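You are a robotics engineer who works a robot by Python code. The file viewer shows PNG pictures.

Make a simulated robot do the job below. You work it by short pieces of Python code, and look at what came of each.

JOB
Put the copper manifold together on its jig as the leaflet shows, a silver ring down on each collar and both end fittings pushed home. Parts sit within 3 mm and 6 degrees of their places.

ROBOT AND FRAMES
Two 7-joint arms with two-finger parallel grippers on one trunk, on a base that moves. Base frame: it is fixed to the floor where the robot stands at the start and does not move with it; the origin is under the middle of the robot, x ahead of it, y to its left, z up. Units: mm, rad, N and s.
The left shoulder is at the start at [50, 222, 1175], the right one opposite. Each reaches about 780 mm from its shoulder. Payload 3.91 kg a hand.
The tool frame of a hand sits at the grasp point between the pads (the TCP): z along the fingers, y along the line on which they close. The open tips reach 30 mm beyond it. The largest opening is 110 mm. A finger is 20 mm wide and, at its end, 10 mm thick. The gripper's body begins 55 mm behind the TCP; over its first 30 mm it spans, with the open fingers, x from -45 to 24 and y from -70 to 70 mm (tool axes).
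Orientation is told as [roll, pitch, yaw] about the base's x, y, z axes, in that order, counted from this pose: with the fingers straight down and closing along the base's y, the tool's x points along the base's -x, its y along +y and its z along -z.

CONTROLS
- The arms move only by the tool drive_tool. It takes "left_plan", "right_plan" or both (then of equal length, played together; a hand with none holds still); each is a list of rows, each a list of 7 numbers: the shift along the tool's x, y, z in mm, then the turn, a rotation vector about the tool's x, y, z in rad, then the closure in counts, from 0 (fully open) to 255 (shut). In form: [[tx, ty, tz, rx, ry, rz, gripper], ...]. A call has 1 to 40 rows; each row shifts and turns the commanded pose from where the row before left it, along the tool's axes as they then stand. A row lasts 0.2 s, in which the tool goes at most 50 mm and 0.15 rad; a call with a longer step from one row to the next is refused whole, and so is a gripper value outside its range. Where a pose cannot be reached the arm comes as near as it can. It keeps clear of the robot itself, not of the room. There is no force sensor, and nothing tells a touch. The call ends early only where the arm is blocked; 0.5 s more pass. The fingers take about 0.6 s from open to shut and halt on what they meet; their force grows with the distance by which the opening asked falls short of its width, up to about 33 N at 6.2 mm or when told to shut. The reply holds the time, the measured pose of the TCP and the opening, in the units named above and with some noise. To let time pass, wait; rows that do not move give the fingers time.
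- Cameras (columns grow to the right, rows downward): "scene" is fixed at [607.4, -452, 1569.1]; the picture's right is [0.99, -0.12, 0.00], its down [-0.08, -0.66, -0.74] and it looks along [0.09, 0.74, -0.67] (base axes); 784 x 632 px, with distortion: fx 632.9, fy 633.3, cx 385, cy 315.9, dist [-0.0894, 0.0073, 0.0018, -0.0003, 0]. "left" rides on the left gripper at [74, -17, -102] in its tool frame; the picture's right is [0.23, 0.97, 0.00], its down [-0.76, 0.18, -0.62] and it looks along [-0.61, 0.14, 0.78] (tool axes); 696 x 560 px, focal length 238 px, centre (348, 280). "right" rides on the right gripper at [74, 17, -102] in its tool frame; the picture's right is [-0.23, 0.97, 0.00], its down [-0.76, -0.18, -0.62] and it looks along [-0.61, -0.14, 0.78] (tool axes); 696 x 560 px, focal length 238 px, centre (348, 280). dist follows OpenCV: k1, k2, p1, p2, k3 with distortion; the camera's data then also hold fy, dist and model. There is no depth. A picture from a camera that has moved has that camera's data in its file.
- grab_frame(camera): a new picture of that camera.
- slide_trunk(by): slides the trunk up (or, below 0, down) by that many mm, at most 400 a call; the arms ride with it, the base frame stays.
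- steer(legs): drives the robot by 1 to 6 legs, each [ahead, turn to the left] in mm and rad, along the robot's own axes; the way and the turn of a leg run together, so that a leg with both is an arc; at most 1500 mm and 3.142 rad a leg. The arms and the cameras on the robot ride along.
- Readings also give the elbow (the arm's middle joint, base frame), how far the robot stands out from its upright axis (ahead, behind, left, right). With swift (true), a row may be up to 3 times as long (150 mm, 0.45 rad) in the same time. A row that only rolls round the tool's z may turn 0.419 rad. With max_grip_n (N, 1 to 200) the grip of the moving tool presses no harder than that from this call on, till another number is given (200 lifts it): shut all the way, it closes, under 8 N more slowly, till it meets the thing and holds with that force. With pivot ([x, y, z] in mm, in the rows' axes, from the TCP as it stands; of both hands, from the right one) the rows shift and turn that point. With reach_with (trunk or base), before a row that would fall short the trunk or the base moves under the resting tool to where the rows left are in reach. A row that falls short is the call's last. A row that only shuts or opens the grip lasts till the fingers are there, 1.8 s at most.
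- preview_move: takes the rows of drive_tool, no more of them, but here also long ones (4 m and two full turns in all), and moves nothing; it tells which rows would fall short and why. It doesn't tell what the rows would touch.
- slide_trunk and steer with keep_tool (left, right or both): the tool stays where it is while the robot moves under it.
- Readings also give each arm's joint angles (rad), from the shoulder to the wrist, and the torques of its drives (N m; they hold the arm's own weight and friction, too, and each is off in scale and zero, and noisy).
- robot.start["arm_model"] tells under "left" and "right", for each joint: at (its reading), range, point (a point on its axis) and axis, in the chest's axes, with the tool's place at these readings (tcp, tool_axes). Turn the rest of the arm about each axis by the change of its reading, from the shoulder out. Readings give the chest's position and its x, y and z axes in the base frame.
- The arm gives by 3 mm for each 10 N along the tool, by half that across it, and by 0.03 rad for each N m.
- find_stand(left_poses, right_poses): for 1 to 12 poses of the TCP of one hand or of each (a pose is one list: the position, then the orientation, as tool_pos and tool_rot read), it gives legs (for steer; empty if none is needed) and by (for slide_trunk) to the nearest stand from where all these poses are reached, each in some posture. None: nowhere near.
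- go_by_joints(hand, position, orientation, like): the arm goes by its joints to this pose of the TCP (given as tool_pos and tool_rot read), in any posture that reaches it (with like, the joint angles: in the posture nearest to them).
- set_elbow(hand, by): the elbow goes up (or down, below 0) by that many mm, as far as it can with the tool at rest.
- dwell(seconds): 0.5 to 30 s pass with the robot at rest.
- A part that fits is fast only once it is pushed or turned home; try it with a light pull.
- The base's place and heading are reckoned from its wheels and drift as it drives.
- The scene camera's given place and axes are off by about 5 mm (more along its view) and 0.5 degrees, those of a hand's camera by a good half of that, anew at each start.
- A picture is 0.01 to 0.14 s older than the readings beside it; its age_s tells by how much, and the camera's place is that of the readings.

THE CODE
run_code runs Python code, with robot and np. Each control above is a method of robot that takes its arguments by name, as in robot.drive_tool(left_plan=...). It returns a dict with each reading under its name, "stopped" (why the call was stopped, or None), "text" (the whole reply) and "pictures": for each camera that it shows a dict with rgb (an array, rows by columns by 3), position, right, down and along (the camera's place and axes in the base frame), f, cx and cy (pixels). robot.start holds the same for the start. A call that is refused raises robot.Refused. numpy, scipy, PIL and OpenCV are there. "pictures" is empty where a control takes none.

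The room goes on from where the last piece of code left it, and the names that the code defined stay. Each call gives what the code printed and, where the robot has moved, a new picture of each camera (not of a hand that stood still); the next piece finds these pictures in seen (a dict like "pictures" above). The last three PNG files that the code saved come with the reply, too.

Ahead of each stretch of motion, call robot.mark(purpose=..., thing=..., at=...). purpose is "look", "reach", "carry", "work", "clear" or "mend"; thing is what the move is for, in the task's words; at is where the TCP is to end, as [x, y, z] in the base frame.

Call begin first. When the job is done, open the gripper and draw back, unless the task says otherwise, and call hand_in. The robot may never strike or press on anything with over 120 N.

Request:
begin()

```text
The code runs in /workdir/runs/start0.
clock: 0.0
left_tool_pos: [316.0, 408.5, 1043.3]
left_tool_rot: [0.0, 0.0, 0.001]
left_gripper_width: 110.0
left_joint angles: [0.562, 1.696, -0.419, 2.084, 1.735, -1.644, 0.461]
left_joint torques: [6.76, 5.38, 4.25, -0.41, -0.06, 0.0, -0.01]
left_elbow: [50.1, 520.0, 1210.4]
right_tool_pos: [403.5, 10.5, 1112.3]
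right_tool_rot: [0.001, 0.0, 0.0]
right_gripper_width: 110.1
right_joint angles: [1.841, 0.213, -1.48, 1.574, 1.838, -1.714, 1.393]
right_joint torques: [12.68, 1.9, 4.52, -0.46, 0.25, 0.2, 0.0]
right_elbow: [332.9, -266.7, 1253.9]
trunk travel left (down, up): [-417.0, 65.0]
robot x, y, heading: [1.5, 4.3, -0.001]
stands out: [448.0, 293.0, 582.0, 322.0]
chest position: [0.6, 0.4, 1175.1]
chest axes: [[1.0, 0.0, 0.0], [0.0, 1.0, 0.0], [0.0, 0.0, 1.0]]
at 0 s; pictures: scene, right, left
```

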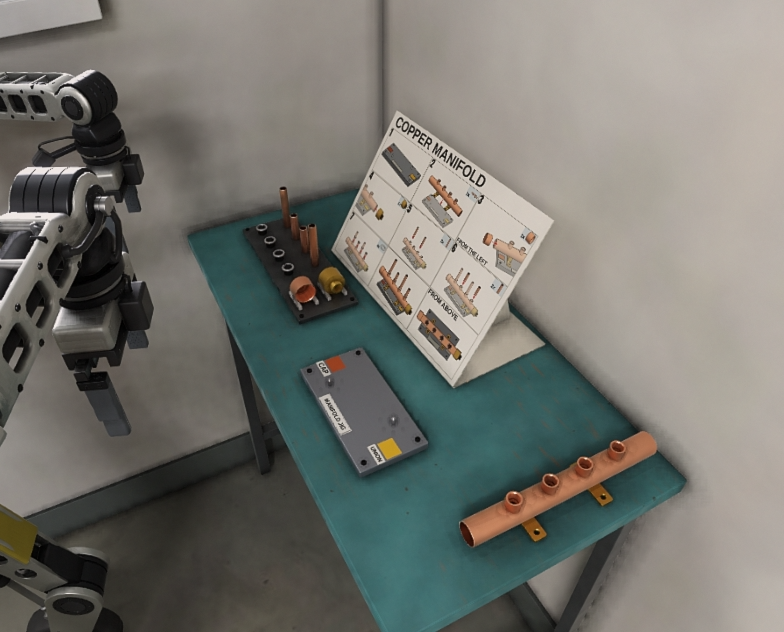

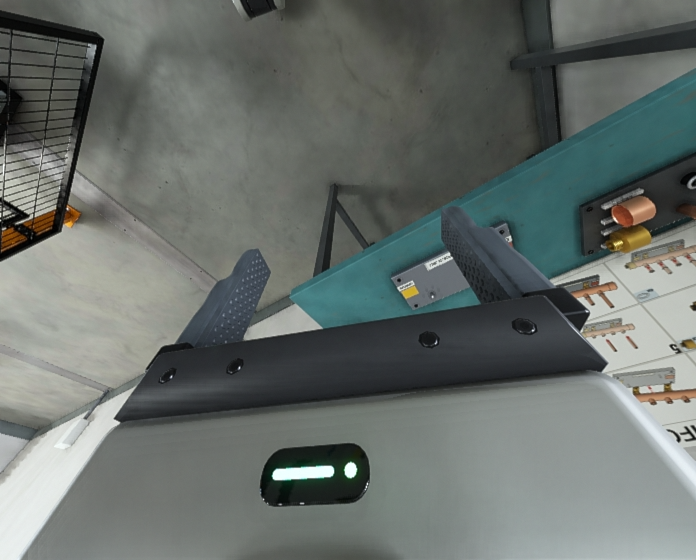

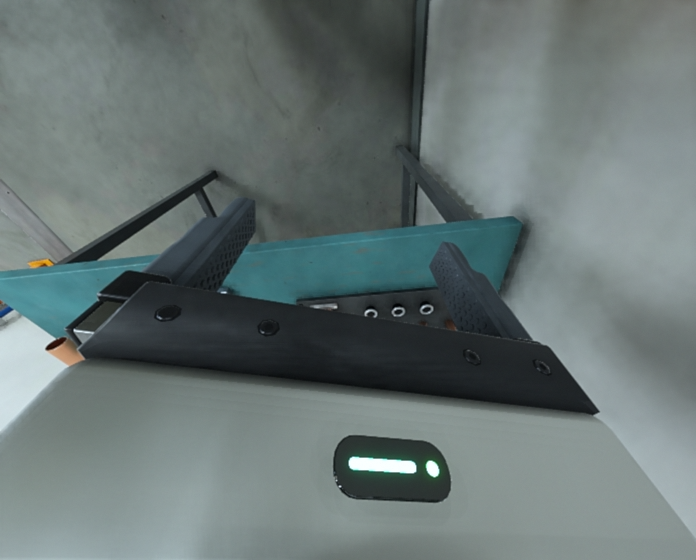

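```python
import cv2, os
from PIL import Image
print(robot.start.keys())
for k,v in robot.start['pictures'].items():
    print(k, {a:(b if a!='rgb' else b.shape) for a,b in v.items()})
print(robot.start['arm_model'])
S0=robot.start['pictures']
def crop(img,x0,y0,x1,y1,s,name):
    c=img[y0:y1,x0:x1]
    c=cv2.resize(c,None,fx=s,fy=s,interpolation=cv2.INTER_CUBIC)
    Image.fromarray(c).save(name)
crop(S0['scene']['rgb'],320,100,570,400,4,'leaf.png')
crop(S0['scene']['rgb'],230,170,380,340,6,'tray.png')
crop(S0['scene']['rgb'],280,330,690,570,3,'jig.png')
```

```text
dict_keys(['stopped', 'text', 'clock', 'left_tool_pos', 'left_tool_rot', 'left_gripper_width', 'left_joint angles', 'left_joint torques', 'left_elbow', 'right_tool_pos', 'right_tool_rot', 'right_gripper_width', 'right_joint angles', 'right_joint torques', 'right_elbow', 'trunk travel left (down, up)', 'robot x, y, heading', 'stands out', 'chest position', 'chest axes', 'pictures', 'arm_model'])
scene {'position': array([ 607.4, -452. , 1569.1]), 'right': array([ 0.9926, -0.1217,  0.    ]), 'down': array([-0.0814, -0.6641, -0.7432]), 'along': array([ 0.0905,  0.7377, -0.6691]), 'f': 632.9, 'cx': 385.0, 'cy': 315.9, 'fy': 633.3, 'dist': array([-0.0894,  0.0073,  0.0018, -0.0003,  0.    ]), 'model': 'radial', 'age_s': 0.046, 'rgb': (632, 784, 3)}
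right {'position': array([ 329.9,   27. , 1214.6]), 'right': array([ 2.271e-01,  9.739e-01, -3.000e-04]), 'down': array([ 0.7614, -0.1774,  0.6235]), 'along': array([ 0.6072, -0.1418, -0.7818]), 'f': 238.4, 'cx': 348.0, 'cy': 280.0, 'age_s': 0.038, 'rgb': (560, 696, 3)}
left {'position': array([ 242.6,  390.7, 1146.3]), 'right': array([-2.273e-01,  9.738e-01, -2.000e-04]), 'down': array([0.7617, 0.1778, 0.623 ]), 'along': array([ 0.6067,  0.1415, -0.7822]), 'f': 238.4, 'cx': 348.0, 'cy': 280.0, 'age_s': 0.046, 'rgb': (560, 696, 3)}
{'left': {'at': [0.56147, 1.69576, -0.41975, 2.08375, 1.73451, -1.64462, 0.46007], 'range': [[-1.15192, 2.96706], [-0.40143, 2.56563], [-2.56563, 2.56563], [0.03491, 2.51327], [-2.86234, 2.86234], [-2.00713, 2.00713], [-3.00197, 3.00197]], 'point': [[50.0, 157.8, 0.0], [50.0, 222.2, 0.0], [44.1, 310.8, 9.4], [50.0, 518.5, 34.3], [140.9, 495.5, 44.3], [315.9, 408.8, 58.8], [315.9, 408.8, 3.8]], 'axis': [[0.0, -1.0, 0.0], [0.8464, 0.0, 0.5325], [0.0664, -0.9922, -0.1055], [0.1376, 0.1138, -0.9839], [-0.8936, 0.4427, -0.0737], [-0.4439, -0.8961, -0.0001], [0.0, -0.0001, 1.0]], 'slides': [False, False, False, False, False, False, False], 'tcp': [315.9, 408.9, -131.2], 'tool_axes': [[-1.0, -0.0001, 0.0], [-0.0001, 1.0, 0.0001], [0.0, 0.0001, -1.0]]}, 'right': {'at': [1.84097, 0.21293, -1.48004, 1.57376, 1.83783, -1.71409, 1.39277], 'range': [[-1.15192, 2.96706], [-0.40143, 2.56563], [-2.56563, 2.56563], [0.03491, 2.51327], [-2.86234, 2.86234], [-2.00713, 2.00713], [-3.00197, 3.00197]], 'point': [[50.0, -157.8, 0.0], [50.0, -222.2, 0.0], [134.1, -241.1, 23.3], [333.9, -265.7, 80.5], [368.9, -180.1, 98.9], [403.4, 10.7, 126.9], [403.4, 10.7, 71.9]], 'axis': [[0.0, -1.0, 0.0], [0.267, 0.0, -0.9637], [0.9419, -0.2113, 0.2609], [-0.2843, -0.0886, 0.9546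], [0.1758, 0.974, 0.1428], [0.9841, -0.1777, 0.0002], [0.0002, -0.0001, -1.0]], 'slides': [False, False, False, False, False, False, False], 'tcp': [403.4, 10.7, -63.1], 'tool_axes': [[-1.0, 0.0006, -0.0002], [0.0006, 1.0, -0.0001], [0.0002, -0.0001, -1.0]]}}
at 0 s; pictures: leaf.png, tray.png, jig.png
```

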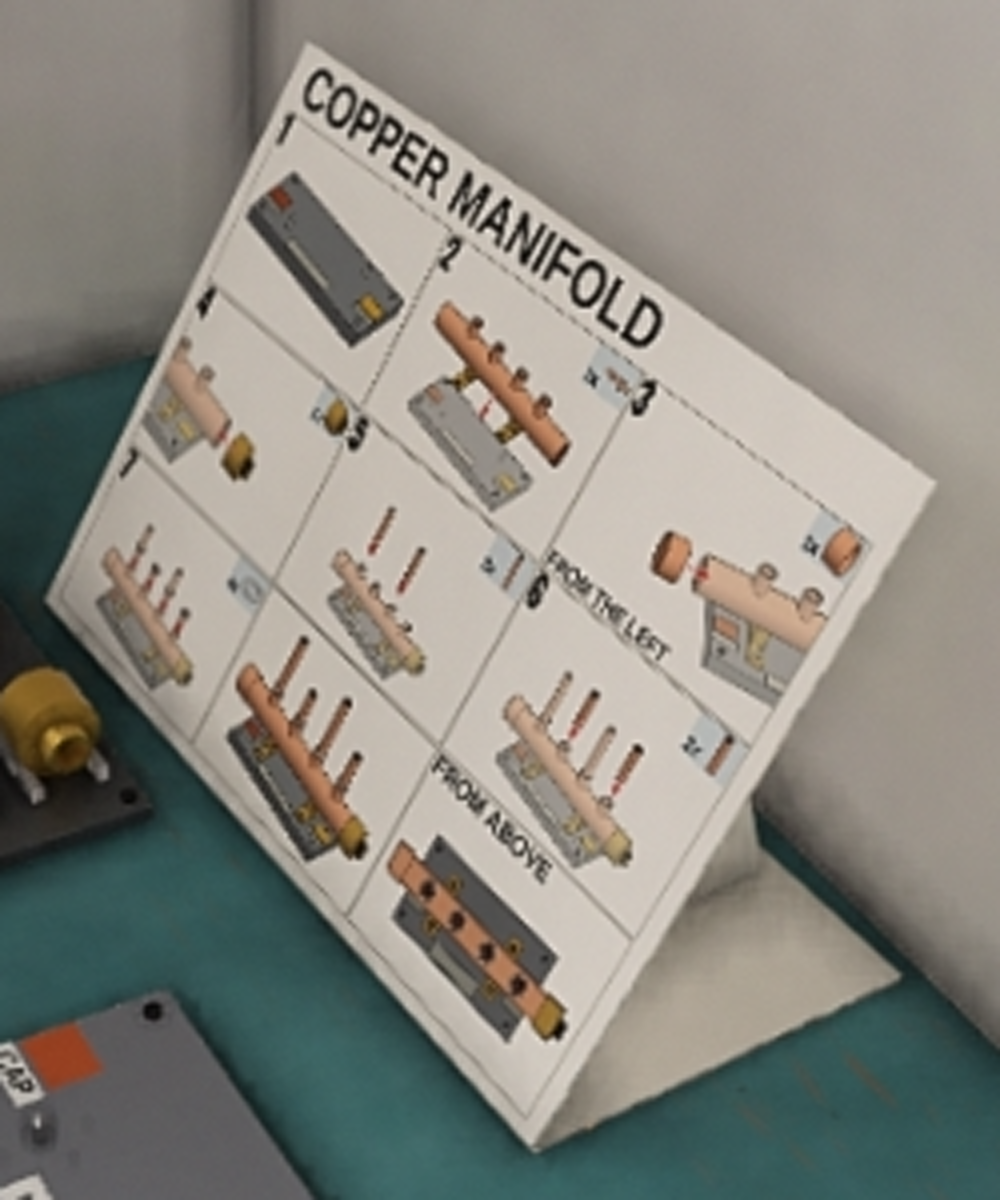

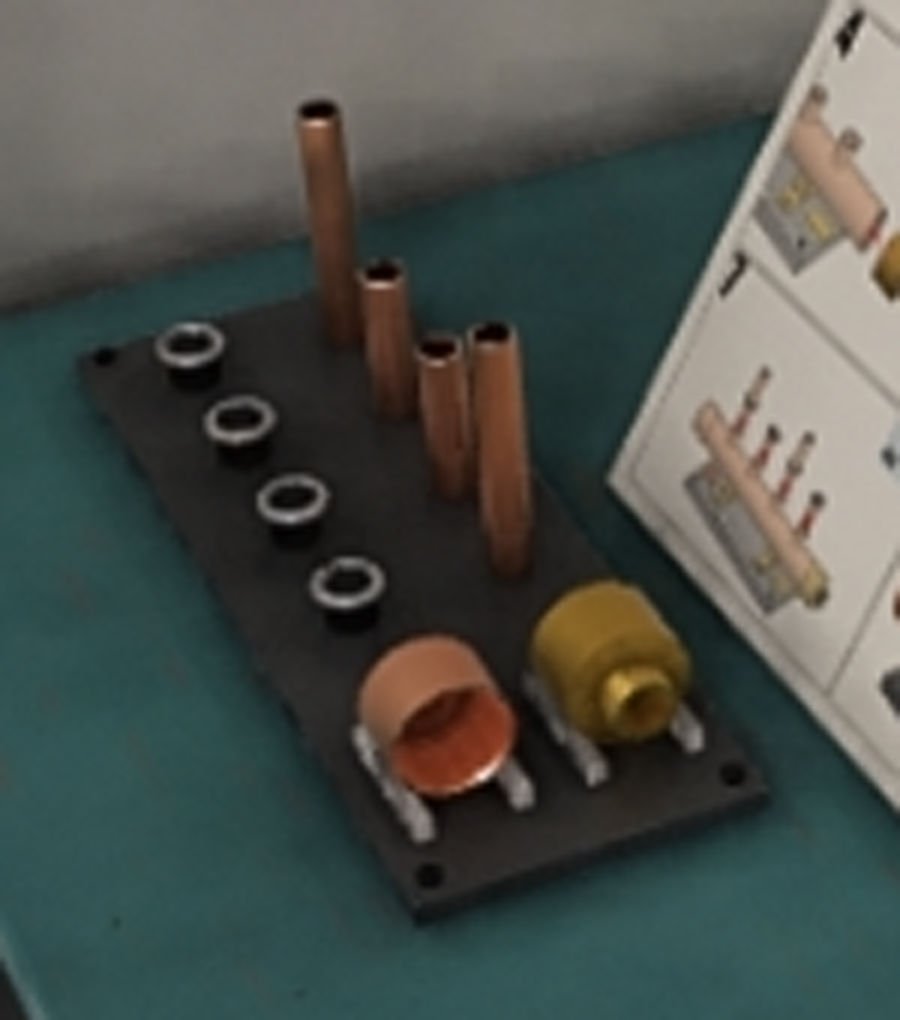

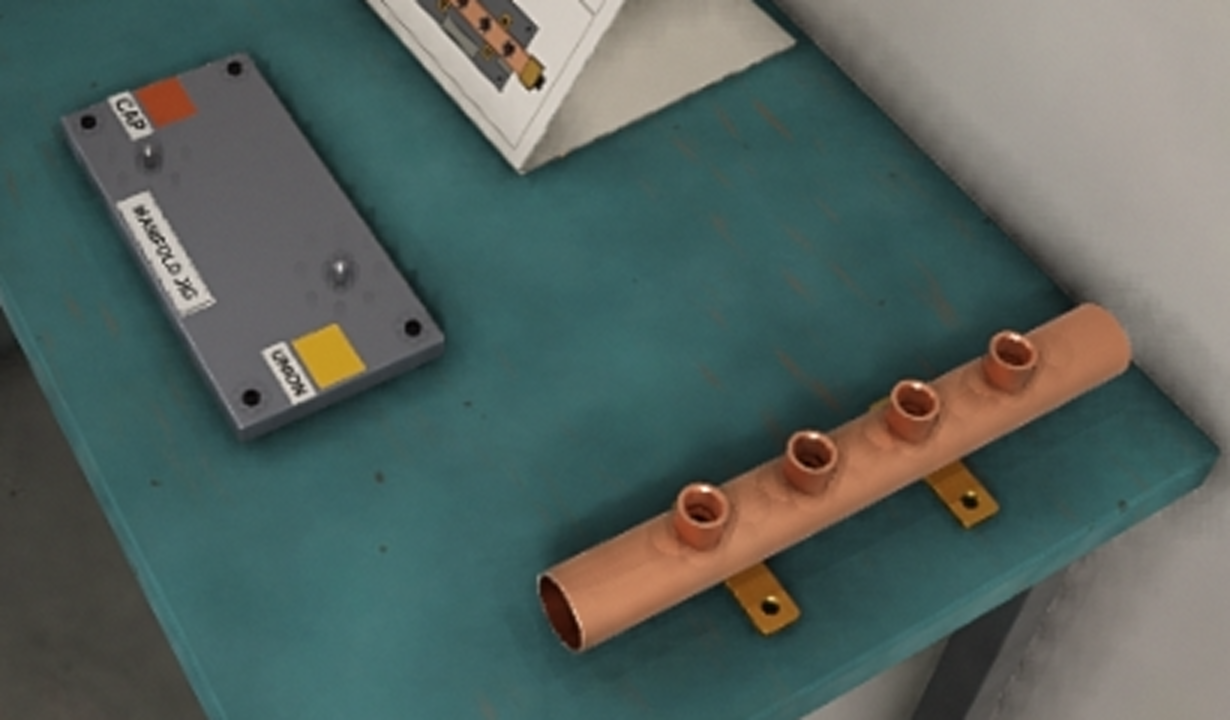

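```python
def avg(cam,n=8):
    fr=[robot.grab_frame(camera=cam) for i in range(n)]
    p=dict(fr[-1]['pictures'][cam])
    p['rgb']=np.mean([f['pictures'][cam]['rgb'].astype(np.float32) for f in fr],0).round().astype(np.uint8)
    return p
r=robot.grab_frame(camera='scene'); print(r['text'])
SC=avg('scene',12)
src=np.float32([[396.7,110.3],[553.7,220.8],[453.7,387.5],[331.5,250]])
dst=np.float32([[0,0],[1500,0],[1500,1200],[0,1200]])
H=cv2.getPerspectiveTransform(src,dst)
L=cv2.warpPerspective(SC['rgb'],H,(1500,1200),flags=cv2.INTER_CUBIC)
Image.fromarray(L).save('leaf.png')
```

```text
taken
at 0 s; pictures: leaf.png
```

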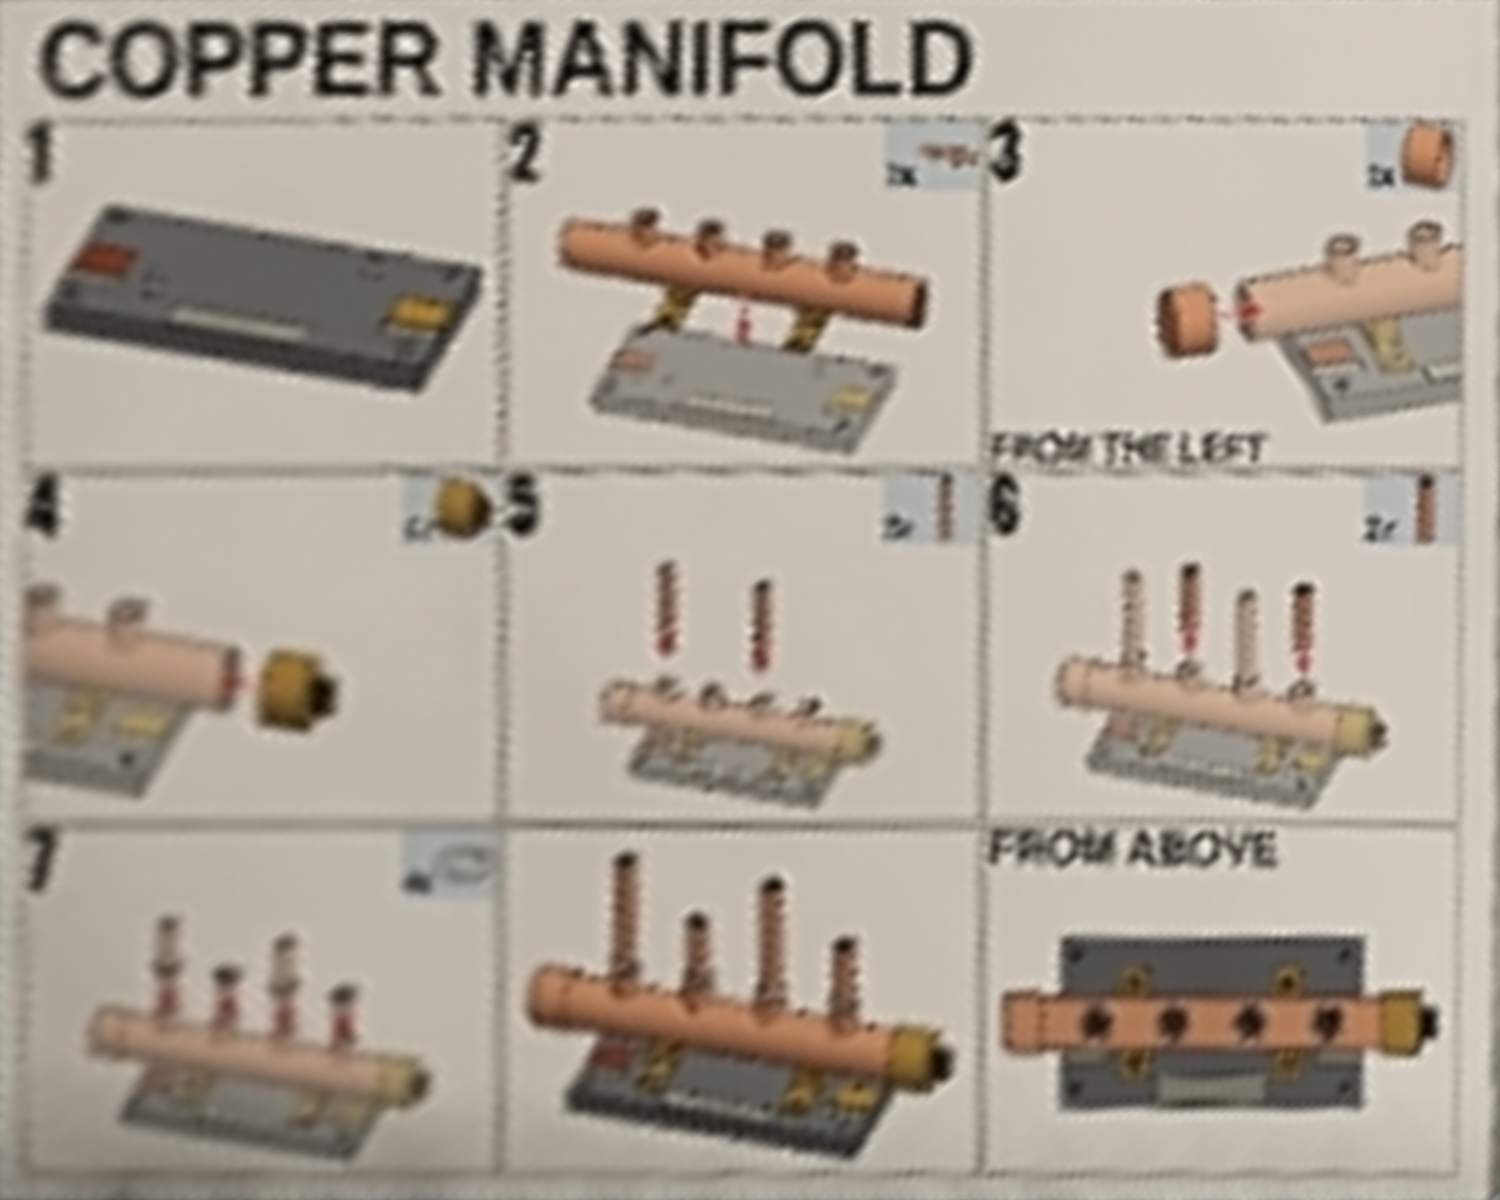

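```python
RC=avg('right',8); LC=avg('left',8)
def grid(img,x0,y0,x1,y1,s,name,step=10,pts=None,lines=None):
    x0=max(0,int(x0));y0=max(0,int(y0));x1=min(img.shape[1],int(x1));y1=min(img.shape[0],int(y1))
    c=cv2.resize(img[y0:y1,x0:x1],None,fx=s,fy=s,interpolation=cv2.INTER_CUBIC).copy()
    for x in range((x0//step+1)*step,x1,step):
        X=int((x-x0+0.5)*s); cv2.line(c,(X,0),(X,8),(255,255,0),1); cv2.line(c,(X,c.shape[0]-8),(X,c.shape[0]),(255,255,0),1)
        if x%(2*step)==0: cv2.putText(c,str(x),(X-14,22),0,0.45,(255,255,0),1)
    for y in range((y0//step+1)*step,y1,step):
        Y=int((y-y0+0.5)*s); cv2.line(c,(0,Y),(8,Y),(255,255,0),1); cv2.line(c,(c.shape[1]-8,Y),(c.shape[1],Y),(255,255,0),1)
        if y%(2*step)==0: cv2.putText(c,str(y),(10,Y+4),0,0.45,(255,255,0),1)
    if pts is not None:
        for p in pts:
            X=int((p[0]-x0+0.5)*s);Y=int((p[1]-y0+0.5)*s)
            cv2.drawMarker(c,(X,Y),(0,255,0),cv2.MARKER_CROSS,9,1)
    if lines is not None:
        for l in lines:
            q=((np.array(l)-[x0,y0]+0.5)*s*16).astype(np.int32)
            cv2.polylines(c,[q],False,(0,255,0),1,cv2.LINE_AA,4)
    Image.fromarray(c).save(name)
    return c
grid(RC['rgb'],380,140,696,340,4,'a.png')
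grid(LC['rgb'],280,200,540,350,5,'b.png')
grid(SC['rgb'],285,335,445,490,7,'c.png')
```

```text
at 0 s; pictures: a.png, b.png, c.png
```

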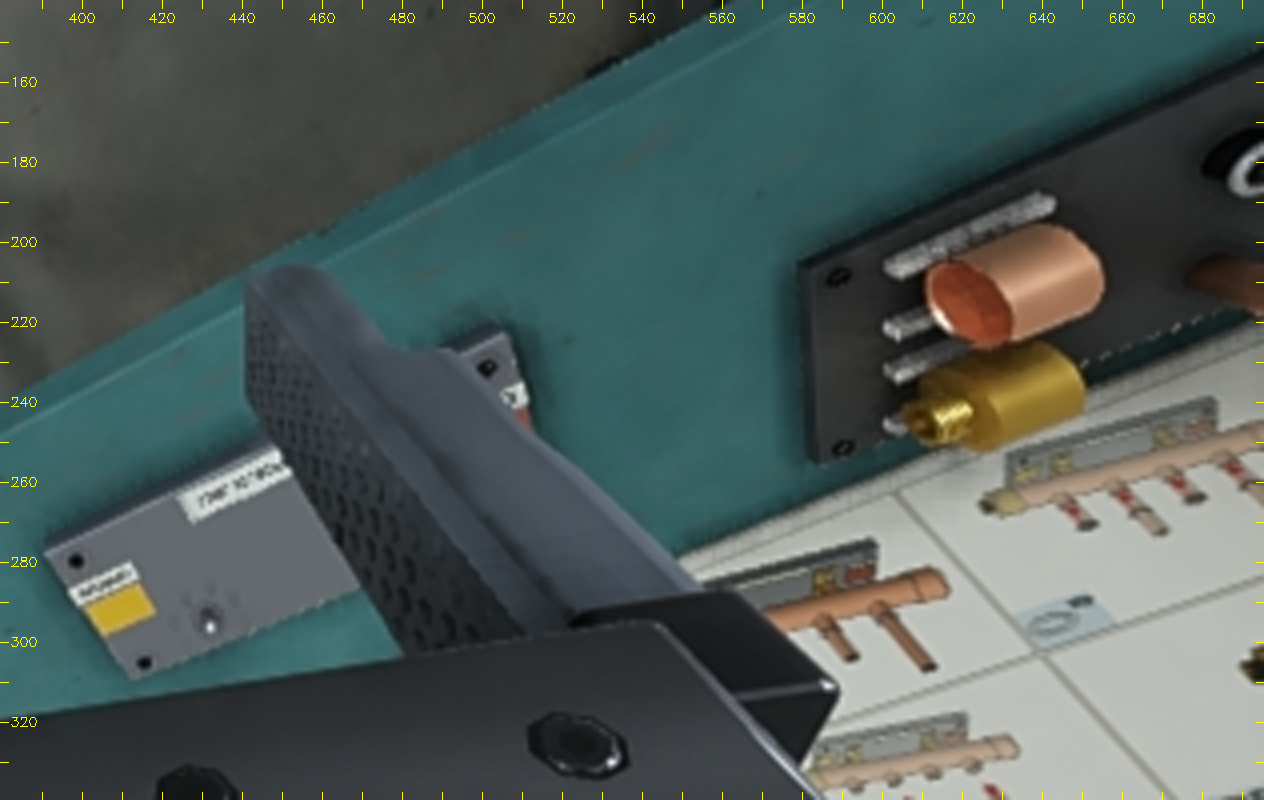

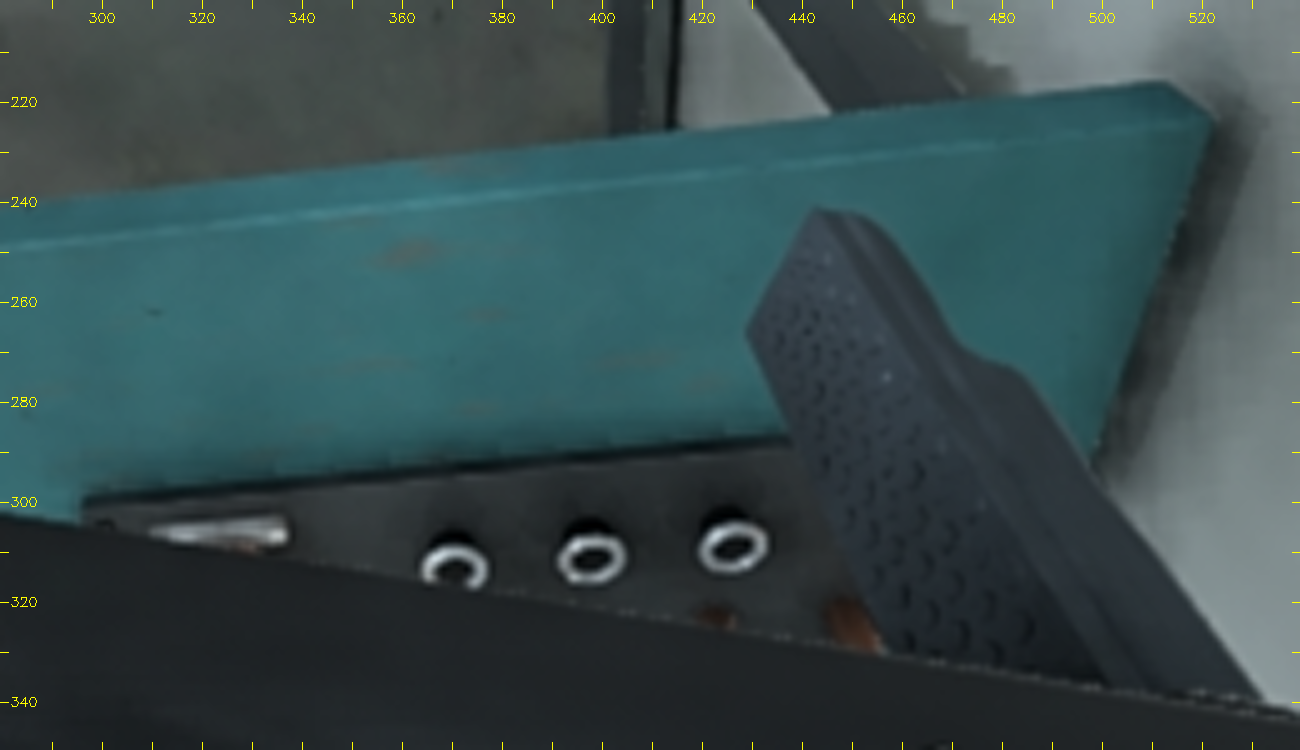

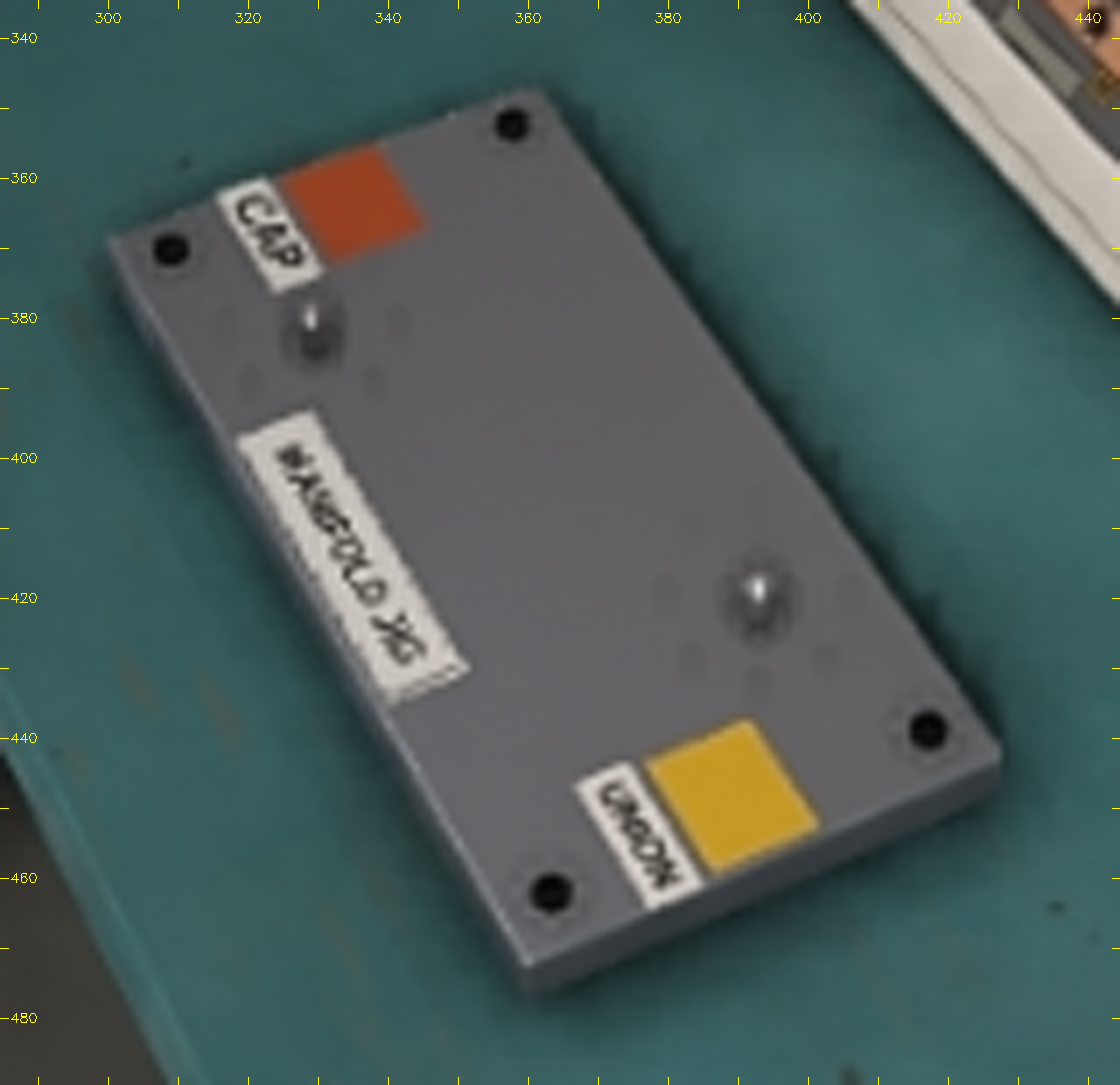

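```python
from scipy.spatial.transform import Rotation as Rot
from scipy.optimize import least_squares
def camR(c): return np.array([c['right'],c['down'],c['along']],float)  # rows
def Kd(c):
    K=np.array([[c['f'],0,c['cx']],[0,c.get('fy',c['f']),c['cy']],[0,0,1.]])
    return K,np.array(c.get('dist',np.zeros(5)),float)
def ray(c,uv):
    K,d=Kd(c)
    n=cv2.undistortPoints(np.array(uv,float).reshape(-1,1,2),K,d).reshape(2)
    v=camR(c).T@np.array([n[0],n[1],1.]); return np.array(c['position'],float),v/np.linalg.norm(v)
def proj(c,P):
    P=np.atleast_2d(np.array(P,float)); q=(P-c['position'])@camR(c).T
    K,d=Kd(c); x=q[:,0]/q[:,2];y=q[:,1]/q[:,2]; r2=x*x+y*y
    k=1+d[0]*r2+d[1]*r2**2+d[4]*r2**3
    xd=x*k+2*d[2]*x*y+d[3]*(r2+2*x*x); yd=y*k+d[2]*(r2+2*y*y)+2*d[3]*x*y
    return np.c_[K[0,0]*xd+K[0,2],K[1,1]*yd+K[1,2]]
def onz(c,uv,z):
    o,v=ray(c,uv); return o+v*(z-o[2])/v[2]
def tri(*obs):
    A=np.zeros((3,3));b=np.zeros(3);rs=[]
    for c,uv in obs:
        o,v=ray(c,uv);M=np.eye(3)-np.outer(v,v);A+=M;b+=M@o;rs.append((o,M))
    P=np.linalg.solve(A,b)
    return P.round(1),[round(float(np.linalg.norm(M@(P-o))),1) for o,M in rs]
np.set_printoptions(suppress=True,precision=3,linewidth=160)
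print('jig screws')
print(tri((SC,(363.3,462)),(RC,(398.6,279.7))))
print(tri((SC,(417.2,439)),(RC,(415.6,305.3))))
print(tri((SC,(309,370.2)),(RC,(501.5,231.5))))
print('tray screws')
print(tri((SC,(301,315.3)),(RC,(589.2,208.5))))
print(tri((SC,(351.7,298.5)),(RC,(590.2,251.5))))
print('rings')
print(tri((SC,(287.5,266.8)),(LC,(370.5,313.2))))
print(tri((SC,(278.3,252.8)),(LC,(398,311.2))))
print(tri((SC,(269.5,239.6)),(LC,(426.2,309))))
print('corner',tri((SC,(188,235)),(LC,(522,223.5))))
grid(SC['rgb'],235,175,370,330,7,'a.png')
grid(SC['rgb'],450,420,670,560,6,'b.png')
```

```text
jig screws
(array([640.4,  57.3, 842.2]), [1.0, 1.0])
(array([719.7,  86.3, 842.9]), [1.0, 1.0])
(array([572.5, 237.7, 844.3]), [1.6, 1.6])
tray screws
(array([562.6, 369.5, 842.9]), [1.1, 1.1])
(array([652.9, 402.2, 843.4]), [0.9, 0.9])
rings
(array([540.5, 502.1, 847.1]), [0.4, 0.4])
(array([523.3, 548. , 847.9]), [0.1, 0.1])
(array([505.9, 594. , 848.5]), [0.1, 0.1])
corner (array([332.6, 671.6, 822.8]), [0.8, 0.8])
at 0 s; pictures: a.png, b.png
```

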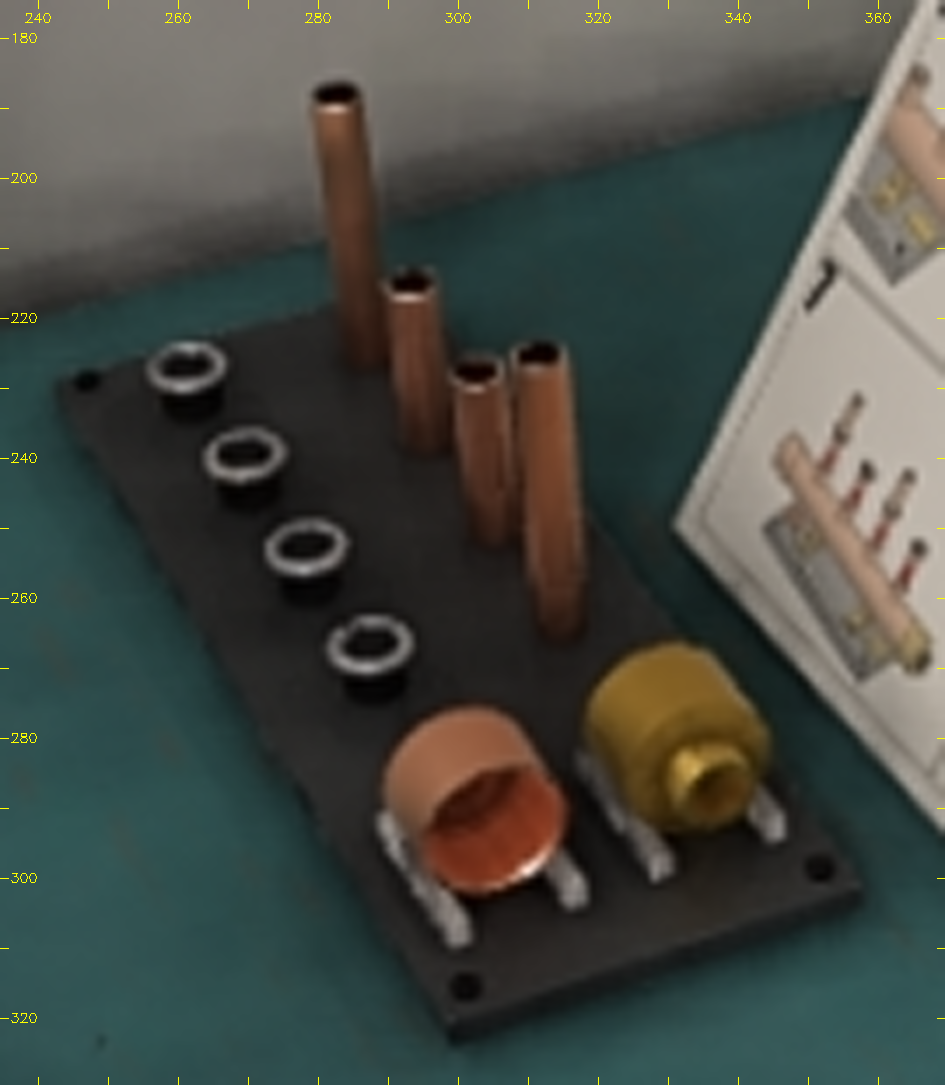

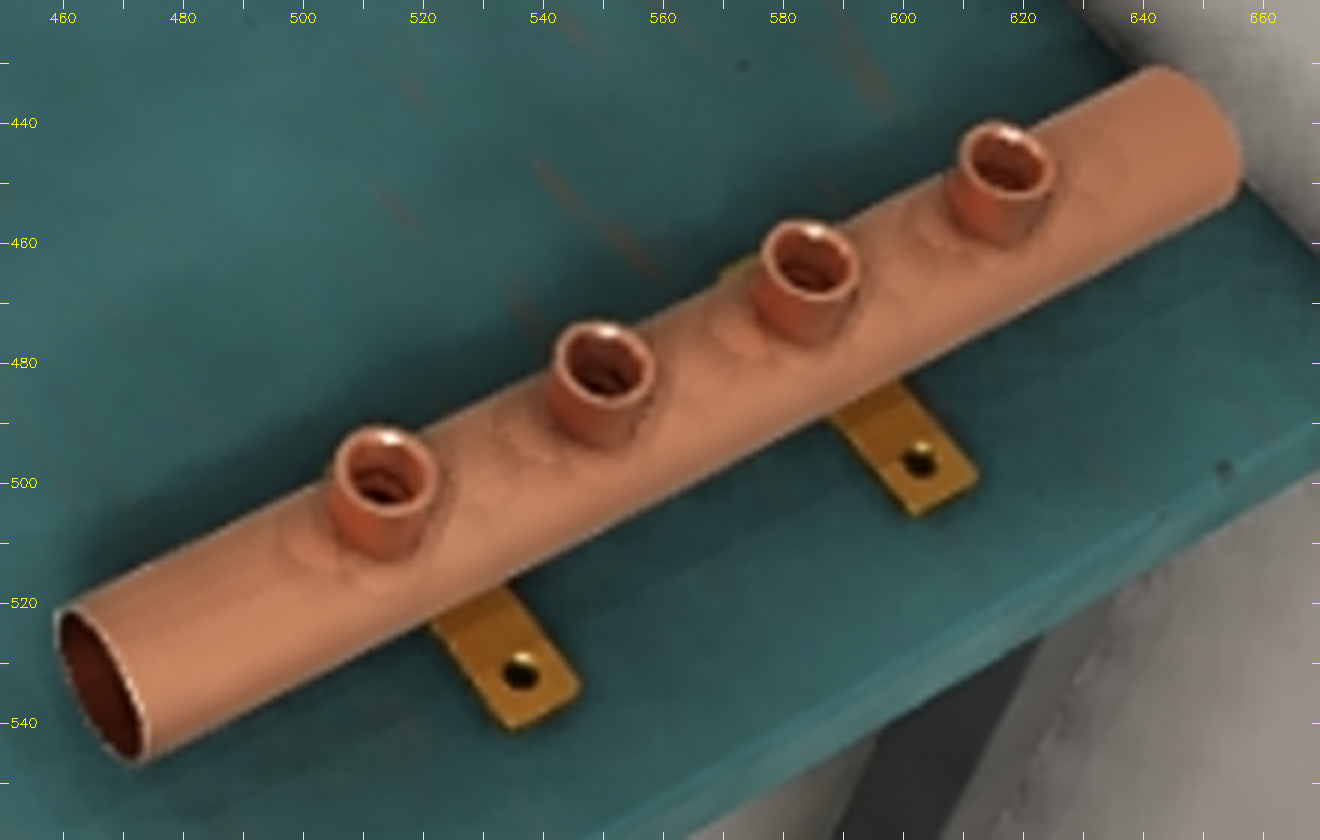

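```python
zt=826
for n,uv,z in [('tab c1',(188,235),zt),('tab c2',(687,481),zt),('tab front',(385,628),zt),('tab front2',(288,440),zt),('tab side',(480,608),zt),
 ('leaf bl',(331.5,250),zt),('leaf br',(453.7,387.5),zt),('leaf back',(546,344),zt),
 ('jig s1',(309,370.2),840),('jig s2',(357.7,352.3),840),('jig s3',(417.2,439),840),('jig s4',(363.3,462),840),
 ('pin1',(329.7,383.5),840),('pin2',(393,421.5),840),
 ('hole1',(536.3,531.3),zt+4),('hole2',(602.8,496),zt+4),
 ('tray s1',(301,315.3),838),('tray s2',(351.7,298.5),838),('tray s3',(247,229),838),
 ('t1',(287,226),838),('t2',(295.5,238.5),838),('t3',(305,251),838),('t4',(314,264.3),838)]:
    print(n,onz(SC,uv,z).round(1))
for z in (870,880,890,900,910):
    print(z,[onz(SC,uv,z).round(1) for uv in [(513.6,498),(550,480.3),(584.3,463),(617,446.2)]], onz(SC,(466.5,533.7),z-30).round(1))
```

```text
tab c1 [333.5 665.7 826. ]
tab c2 [1083.   -23.3  826. ]
tab front [ 642.8 -164.1  826. ]
tab front2 [536.  118.3 826. ]
tab side [ 756.5 -155.2  826. ]
leaf bl [626.1 574.6 826. ]
leaf br [794.1 188.5 826. ]
leaf back [968.2 264.4 826. ]
jig s1 [571.7 239.7 840. ]
jig s2 [651.4 269.9 840. ]
jig s3 [719.6  87.3 840. ]
jig s4 [639.9  57.8 840. ]
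pin1 [602.5 207.8 840. ]
pin2 [689.7 122.7 840. ]
hole1 [849.6 -69.3 830. ]
hole2 [954.1 -31.3 830. ]
tray s1 [562.2 373.3 838. ]
tray s2 [653.  407.2 838. ]
tray s3 [457.6 653.2 838. ]
t1 [539.6 653.4 838. ]
t2 [556.3 606.2 838. ]
t3 [574.2 561.2 838. ]
t4 [590.1 516.1 838. ]
870 [array([821.3, -41.2, 870. ]), array([875.2, -22.1, 870. ]), array([929. ,  -2.4, 870. ]), array([983.3,  17.8, 870. ])] [758.  -65.9 840. ]
880 [array([818.2, -47.1, 880. ]), array([871.3, -28.2, 880. ]), array([924.4,  -8.8, 880. ]), array([977.9,  11. , 880. ])] [755.9 -71.2 850. ]
890 [array([815.1, -53. , 890. ]), array([867.5, -34.4, 890. ]), array([919.8, -15.2, 890. ]), array([972.6,   4.3, 890. ])] [753.8 -76.5 860. ]
900 [array([812.1, -58.8, 900. ]), array([863.7, -40.5, 900. ]), array([915.2, -21.7, 900. ]), array([967.2,  -2.4, 900. ])] [751.8 -81.8 870. ]
910 [array([809. , -64.7, 910. ]), array([859.8, -46.7, 910. ]), array([910.6, -28.1, 910. ]), array([961.8,  -9.1, 910. ])] [749.7 -87.1 880. ]
at 0 s; pictures: none, as the robot has not moved
```

```python
grid(SC['rgb'],0,380,400,632,3,'a.png',step=20)
grid(SC['rgb'],0,60,260,460,3,'b.png',step=20)
th=np.radians(20.5); U=np.array([np.cos(th),np.sin(th),0]); V=np.array([-np.sin(th),np.cos(th),0]); Z=np.array([0,0,1.]); J=np.array([646,164,0.])
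def uv(P): P=np.array(P,float)-J; return np.array([P@U,P@V,P[2]]).round(1)
print('left leg foot',uv(onz(SC,(264,472),0)),uv(onz(RC,(515,65),0)),uv(onz(LC,(402,150),0)))
print('right leg foot',uv(onz(RC,(334,187),0)),uv(onz(LC,(216,174),0)))
print('baseboard',uv(onz(RC,(521,10),0)),uv(onz(RC,(527,50),0)),uv(onz(LC,(411,20),0)),uv(onz(LC,(405,140),0)))
print('wheel',onz(RC,(260,15),60))
for z in (1050,1080,1110): print(z,uv(onz(SC,(396.7,110.3),z)),uv(onz(SC,(553.7,220.8),z)))
print('cap',tri((SC,(305.3,293.3)),(RC,(622,215))))
print('union',tri((SC,(336.5,286.5)),(RC,(611,245))))
for n,p in dict(cap=tri((SC,(305.3,293.3)),(RC,(622,215)))[0],uni=tri((SC,(336.5,286.5)),(RC,(611,245)))[0]).items(): print(n,uv(p))
```

```text
left leg foot [-76.2 541.1   0. ] [-55.1 549.9   0. ] [-69.8 557.3   0. ]
right leg foot [ -68.4 -284.9    0. ] [ -79.9 -279.     0. ]
baseboard [-194.2  593.7    0. ] [-74.7 594.5   0. ] [-450.9  582.2    0. ] [-105.8  569.3    0. ]
wheel [  77.033 -211.082   60.   ]
1050 [ 311.3  469.2 1050. ] [ 334.7   19.8 1050. ]
1080 [ 278.7  409.5 1080. ] [ 300.8  -13.9 1080. ]
1110 [ 246.2  349.8 1110. ] [ 266.9  -47.6 1110. ]
cap (array([572.6, 403.3, 863.5]), [1.4, 1.4])
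union (array([627.5, 409.5, 866.2]), [0.1, 0.1])
cap [ 15.1 249.9 863.5]
uni [ 68.6 236.4 866.2]
at 0 s; pictures: a.png, b.png
```

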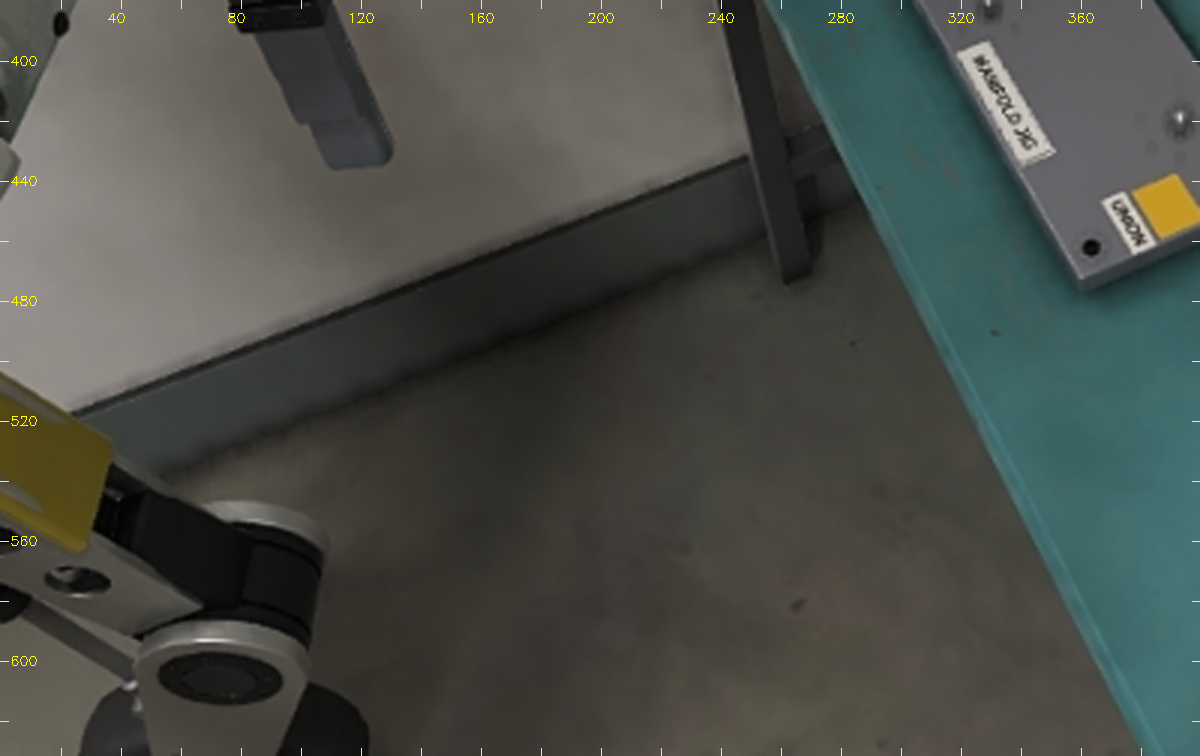

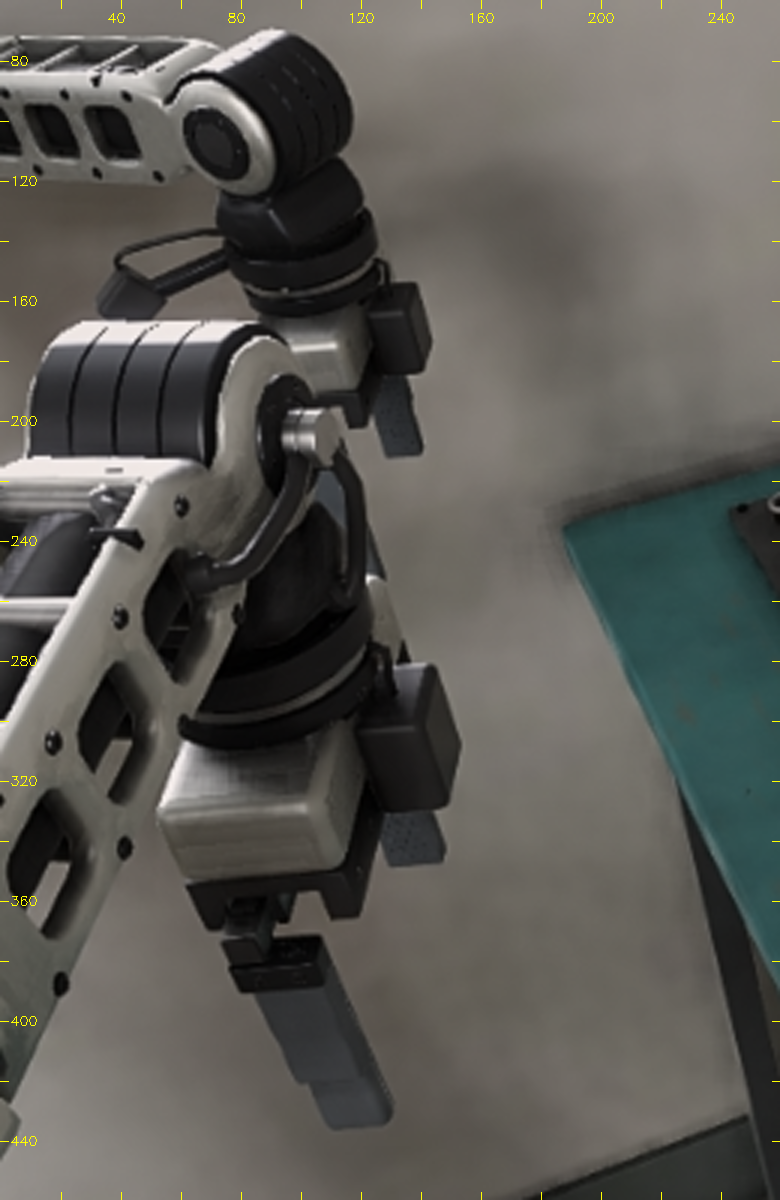

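```python
print('wall floor line',uv(onz(SC,(56,537),0)),uv(onz(SC,(240,462),0)))
for z in (120,200,300): print('leg joint',z,onz(SC,(73,607),z))
def W(u,v,z): return J+u*U+v*V+z*Z
yaw=th
Lp=[[*W(15,265,885),0,0,yaw-np.pi/2],[*W(68,265,885),0,0,yaw-np.pi/2],[*W(0,-190,900),0,0,yaw-np.pi/2],[*W(72,495,920),0,0,yaw],[*W(72,495,1010),0,0,yaw],[*W(19,504,880),0,0,yaw],[*W(0,-82,1020),0,0,yaw]]
Rp=[[*W(165,-263,875),0,0,yaw],[*W(165,-263,960),0,0,yaw],[*W(0,0,890),0,0,yaw+np.pi/2]]
r=robot.find_stand(left_poses=[list(map(float,p)) for p in Lp],right_poses=[list(map(float,p)) for p in Rp]); print(r['text'])
for u0,v0 in [(-395,-10),(-380,-10),(-410,-10)]:
    print(u0,v0,[round(np.linalg.norm(np.array(p[:3])+190*Z-W(u0+50,v0+222,1175))) for p in Lp],[round(np.linalg.norm(np.array(p[:3])+190*Z-W(u0+50,v0-222,1175))) for p in Rp])
```

```text
wall floor line [-663.6  597.7    0. ] [-128.2  606.9    0. ]
leg joint 120 [-40.617 230.945 120.   ]
leg joint 200 [ -4.843 193.242 200.   ]
leg joint 300 [ 39.876 146.113 300.   ]
legs: [[0.0, 0.197], [382.4, 0.0], [0.0, 0.065]]
by: -100.0
-395 -10 [377, 428, 537, 508, 505, 478, 455] [523, 512, 426]
-380 -10 [363, 414, 527, 496, 492, 467, 443] [508, 497, 414]
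-410 -10 [392, 443, 546, 521, 517, 490, 466] [537, 527, 439]
at 0 s; pictures: scene
```

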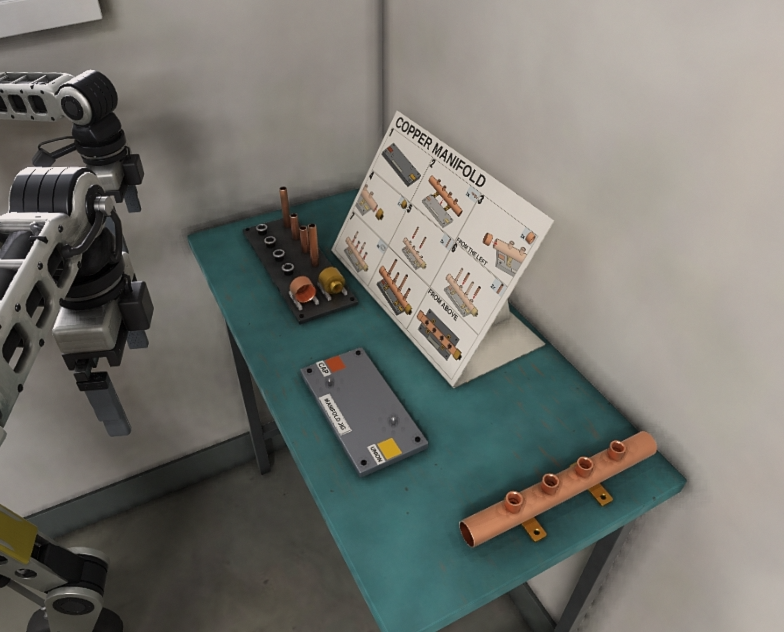

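```python
AM=robot.start['arm_model']
def fk(hand,q):
    m=AM[hand]; R=np.eye(3); t=np.zeros(3); pts=[]
    for i in range(7):
        a=np.array(m['axis'][i],float); a/=np.linalg.norm(a); p=np.array(m['point'][i],float)
        pts.append(R@p+t)
        Ri=Rot.from_rotvec(a*(q[i]-m['at'][i])).as_matrix()
        t=R@(p-Ri@p)+t; R=R@Ri
    return R@np.array(m['tcp'])+t, R@np.array(m['tool_axes']).T, pts
R0=np.diag([-1.,1,-1])
def Rof(rpy): return Rot.from_euler('xyz',rpy).as_matrix()@R0
def rpyof(R): return Rot.from_matrix(R@R0.T).as_euler('xyz')
def ik(hand,P,R,chest,h,q0,wmid=0.0):
    Rc=Rot.from_euler('z',h).as_matrix(); Pl=Rc.T@(P-chest); Rl=Rc.T@R
    rg=np.array(AM[hand]['range']); mid=rg.mean(1); half=(rg[:,1]-rg[:,0])/2
    def f(q):
        p,Rr,_=fk(hand,q)
        return np.r_[(p-Pl),300*Rot.from_matrix(Rr@Rl.T).as_rotvec(),0.3*(q-q0),wmid*((q-mid)/half)**5]
    s=least_squares(f,np.clip(q0,rg[:,0]+.01,rg[:,1]-.01),bounds=(rg[:,0],rg[:,1]))
    q=s.x; p,Rr,pts=fk(hand,q)
    return q,np.linalg.norm(s.fun[:6]),np.minimum(q-rg[:,0],rg[:,1]-q).min(),Rc@pts[3]+chest
ql=np.array(robot.start['left_joint angles']); qr=np.array(robot.start['right_joint angles'])
for u0,v0,zc in [(-395,-10,1175),(-350,-10,1175)]:
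    ch=W(u0,v0,zc); print('stand',u0,v0)
    for hand,Ps,q0 in (('left',Lp,ql),('right',Rp,qr)):
        for p in Ps:
            q,e,m,el=ik(hand,np.array(p[:3]),Rof(p[3:]),ch,th,q0,2.0)
            print(hand,uv(p[:3]),q.round(2),round(e,2),round(m,2),uv(el))
```

```text
stand -395 -10
left [ 15. 265. 885.] [ 1.22  1.06 -1.47  1.88  1.34 -1.43 -0.74] 0.0 0.58 [-191.1  461.9 1120.9]
left [ 68. 265. 885.] [ 1.28  0.93 -1.5   1.64  1.39 -1.42 -0.85] 0.0 0.59 [-158.1  438.4 1121.5]
left [  -0. -190.  900.] [ 1.35 -0.37 -1.6   0.97  1.37 -1.5  -0.22] 0.06 0.03 [ -81.4   85.9 1115.4]
left [ 72. 495. 920.] [ 1.29  1.17 -1.38  1.19  1.5  -1.47  0.01] 0.0 0.54 [-214.5  478.3 1141.4]
left [  72.  495. 1010.] [ 1.69  1.19 -1.66  1.21  1.61 -1.61  0.02] 0.01 0.4 [-216.1  480.8 1189. ]
left [ 19. 504. 880.] [ 0.91  1.31 -1.08  1.37  1.44 -1.39  0.04] 0.0 0.62 [-264.4  494.9 1124.2]
left [  -0.  -82. 1020.] [-1.15  2.57  1.29  2.06  1.85 -1.14  1.41] 144.26 0.0 [-105.2  358.2 1275.8]
right [ 165. -263.  875.] [ 1.39  0.59 -1.63  1.08  1.51 -1.36  0.5 ] 0.0 0.65 [ -91.1 -381.2 1126.8]
right [ 165. -263.  960.] [ 1.6   0.63 -1.72  1.16  1.65 -1.46  0.53] 0.0 0.55 [ -92.3 -390.6 1180.2]
right [  0.   0. 890.] [ 1.47  0.22 -1.76  1.65  1.45 -1.37 -0.12] 0.0 0.62 [ -52.2 -277.5 1140.5]
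stand -350 -10
left [ 15. 265. 885.] [ 1.14  1.16 -1.42  2.07  1.3  -1.43 -0.66] 0.0 0.45 [-175.1  477.5 1120.4]
left [ 68. 265. 885.] [ 1.23  1.04 -1.48  1.85  1.35 -1.43 -0.75] 0.0 0.58 [-141.1  458.8 1121. ]
left [  -0. -190.  900.] [ 1.34 -0.33 -1.62  1.18  1.36 -1.51 -0.05] 0.04 0.07 [ -32.7   96.1 1111.4]
left [ 72. 495. 920.] [ 1.13  1.32 -1.23  1.41  1.48 -1.47  0.07] 0.0 0.54 [-214.9  496.2 1142. ]
left [  72.  495. 1010.] [ 1.64  1.35 -1.58  1.43  1.58 -1.64  0.08] 0.01 0.37 [-216.   498.4 1181.1]
left [ 19. 504. 880.] [ 0.57  1.45 -0.81  1.56  1.47 -1.33  0.08] 0.0 0.67 [-261.1  505.8 1139.9]
left [  -0.  -82. 1020.] [ 1.8   0.04 -1.68  1.68  1.79 -1.45  1.61] 0.0 0.44 [  -8.8  205.  1239.4]
right [ 165. -263.  875.] [ 1.38  0.74 -1.64  1.37  1.47 -1.35  0.65] 0.0 0.66 [ -70.3 -417.1 1130.1]
right [ 165. -263.  960.] [ 1.62  0.77 -1.73  1.44  1.62 -1.45  0.67] 0.0 0.56 [ -72.1 -424.4 1183.4]
right [  0.   0. 890.] [ 1.47  0.23 -1.79  1.82  1.42 -1.37  0.04] 0.0 0.63 [  -7.8 -282.  1141.5]
at 0 s; pictures: none, as the robot has not moved
```

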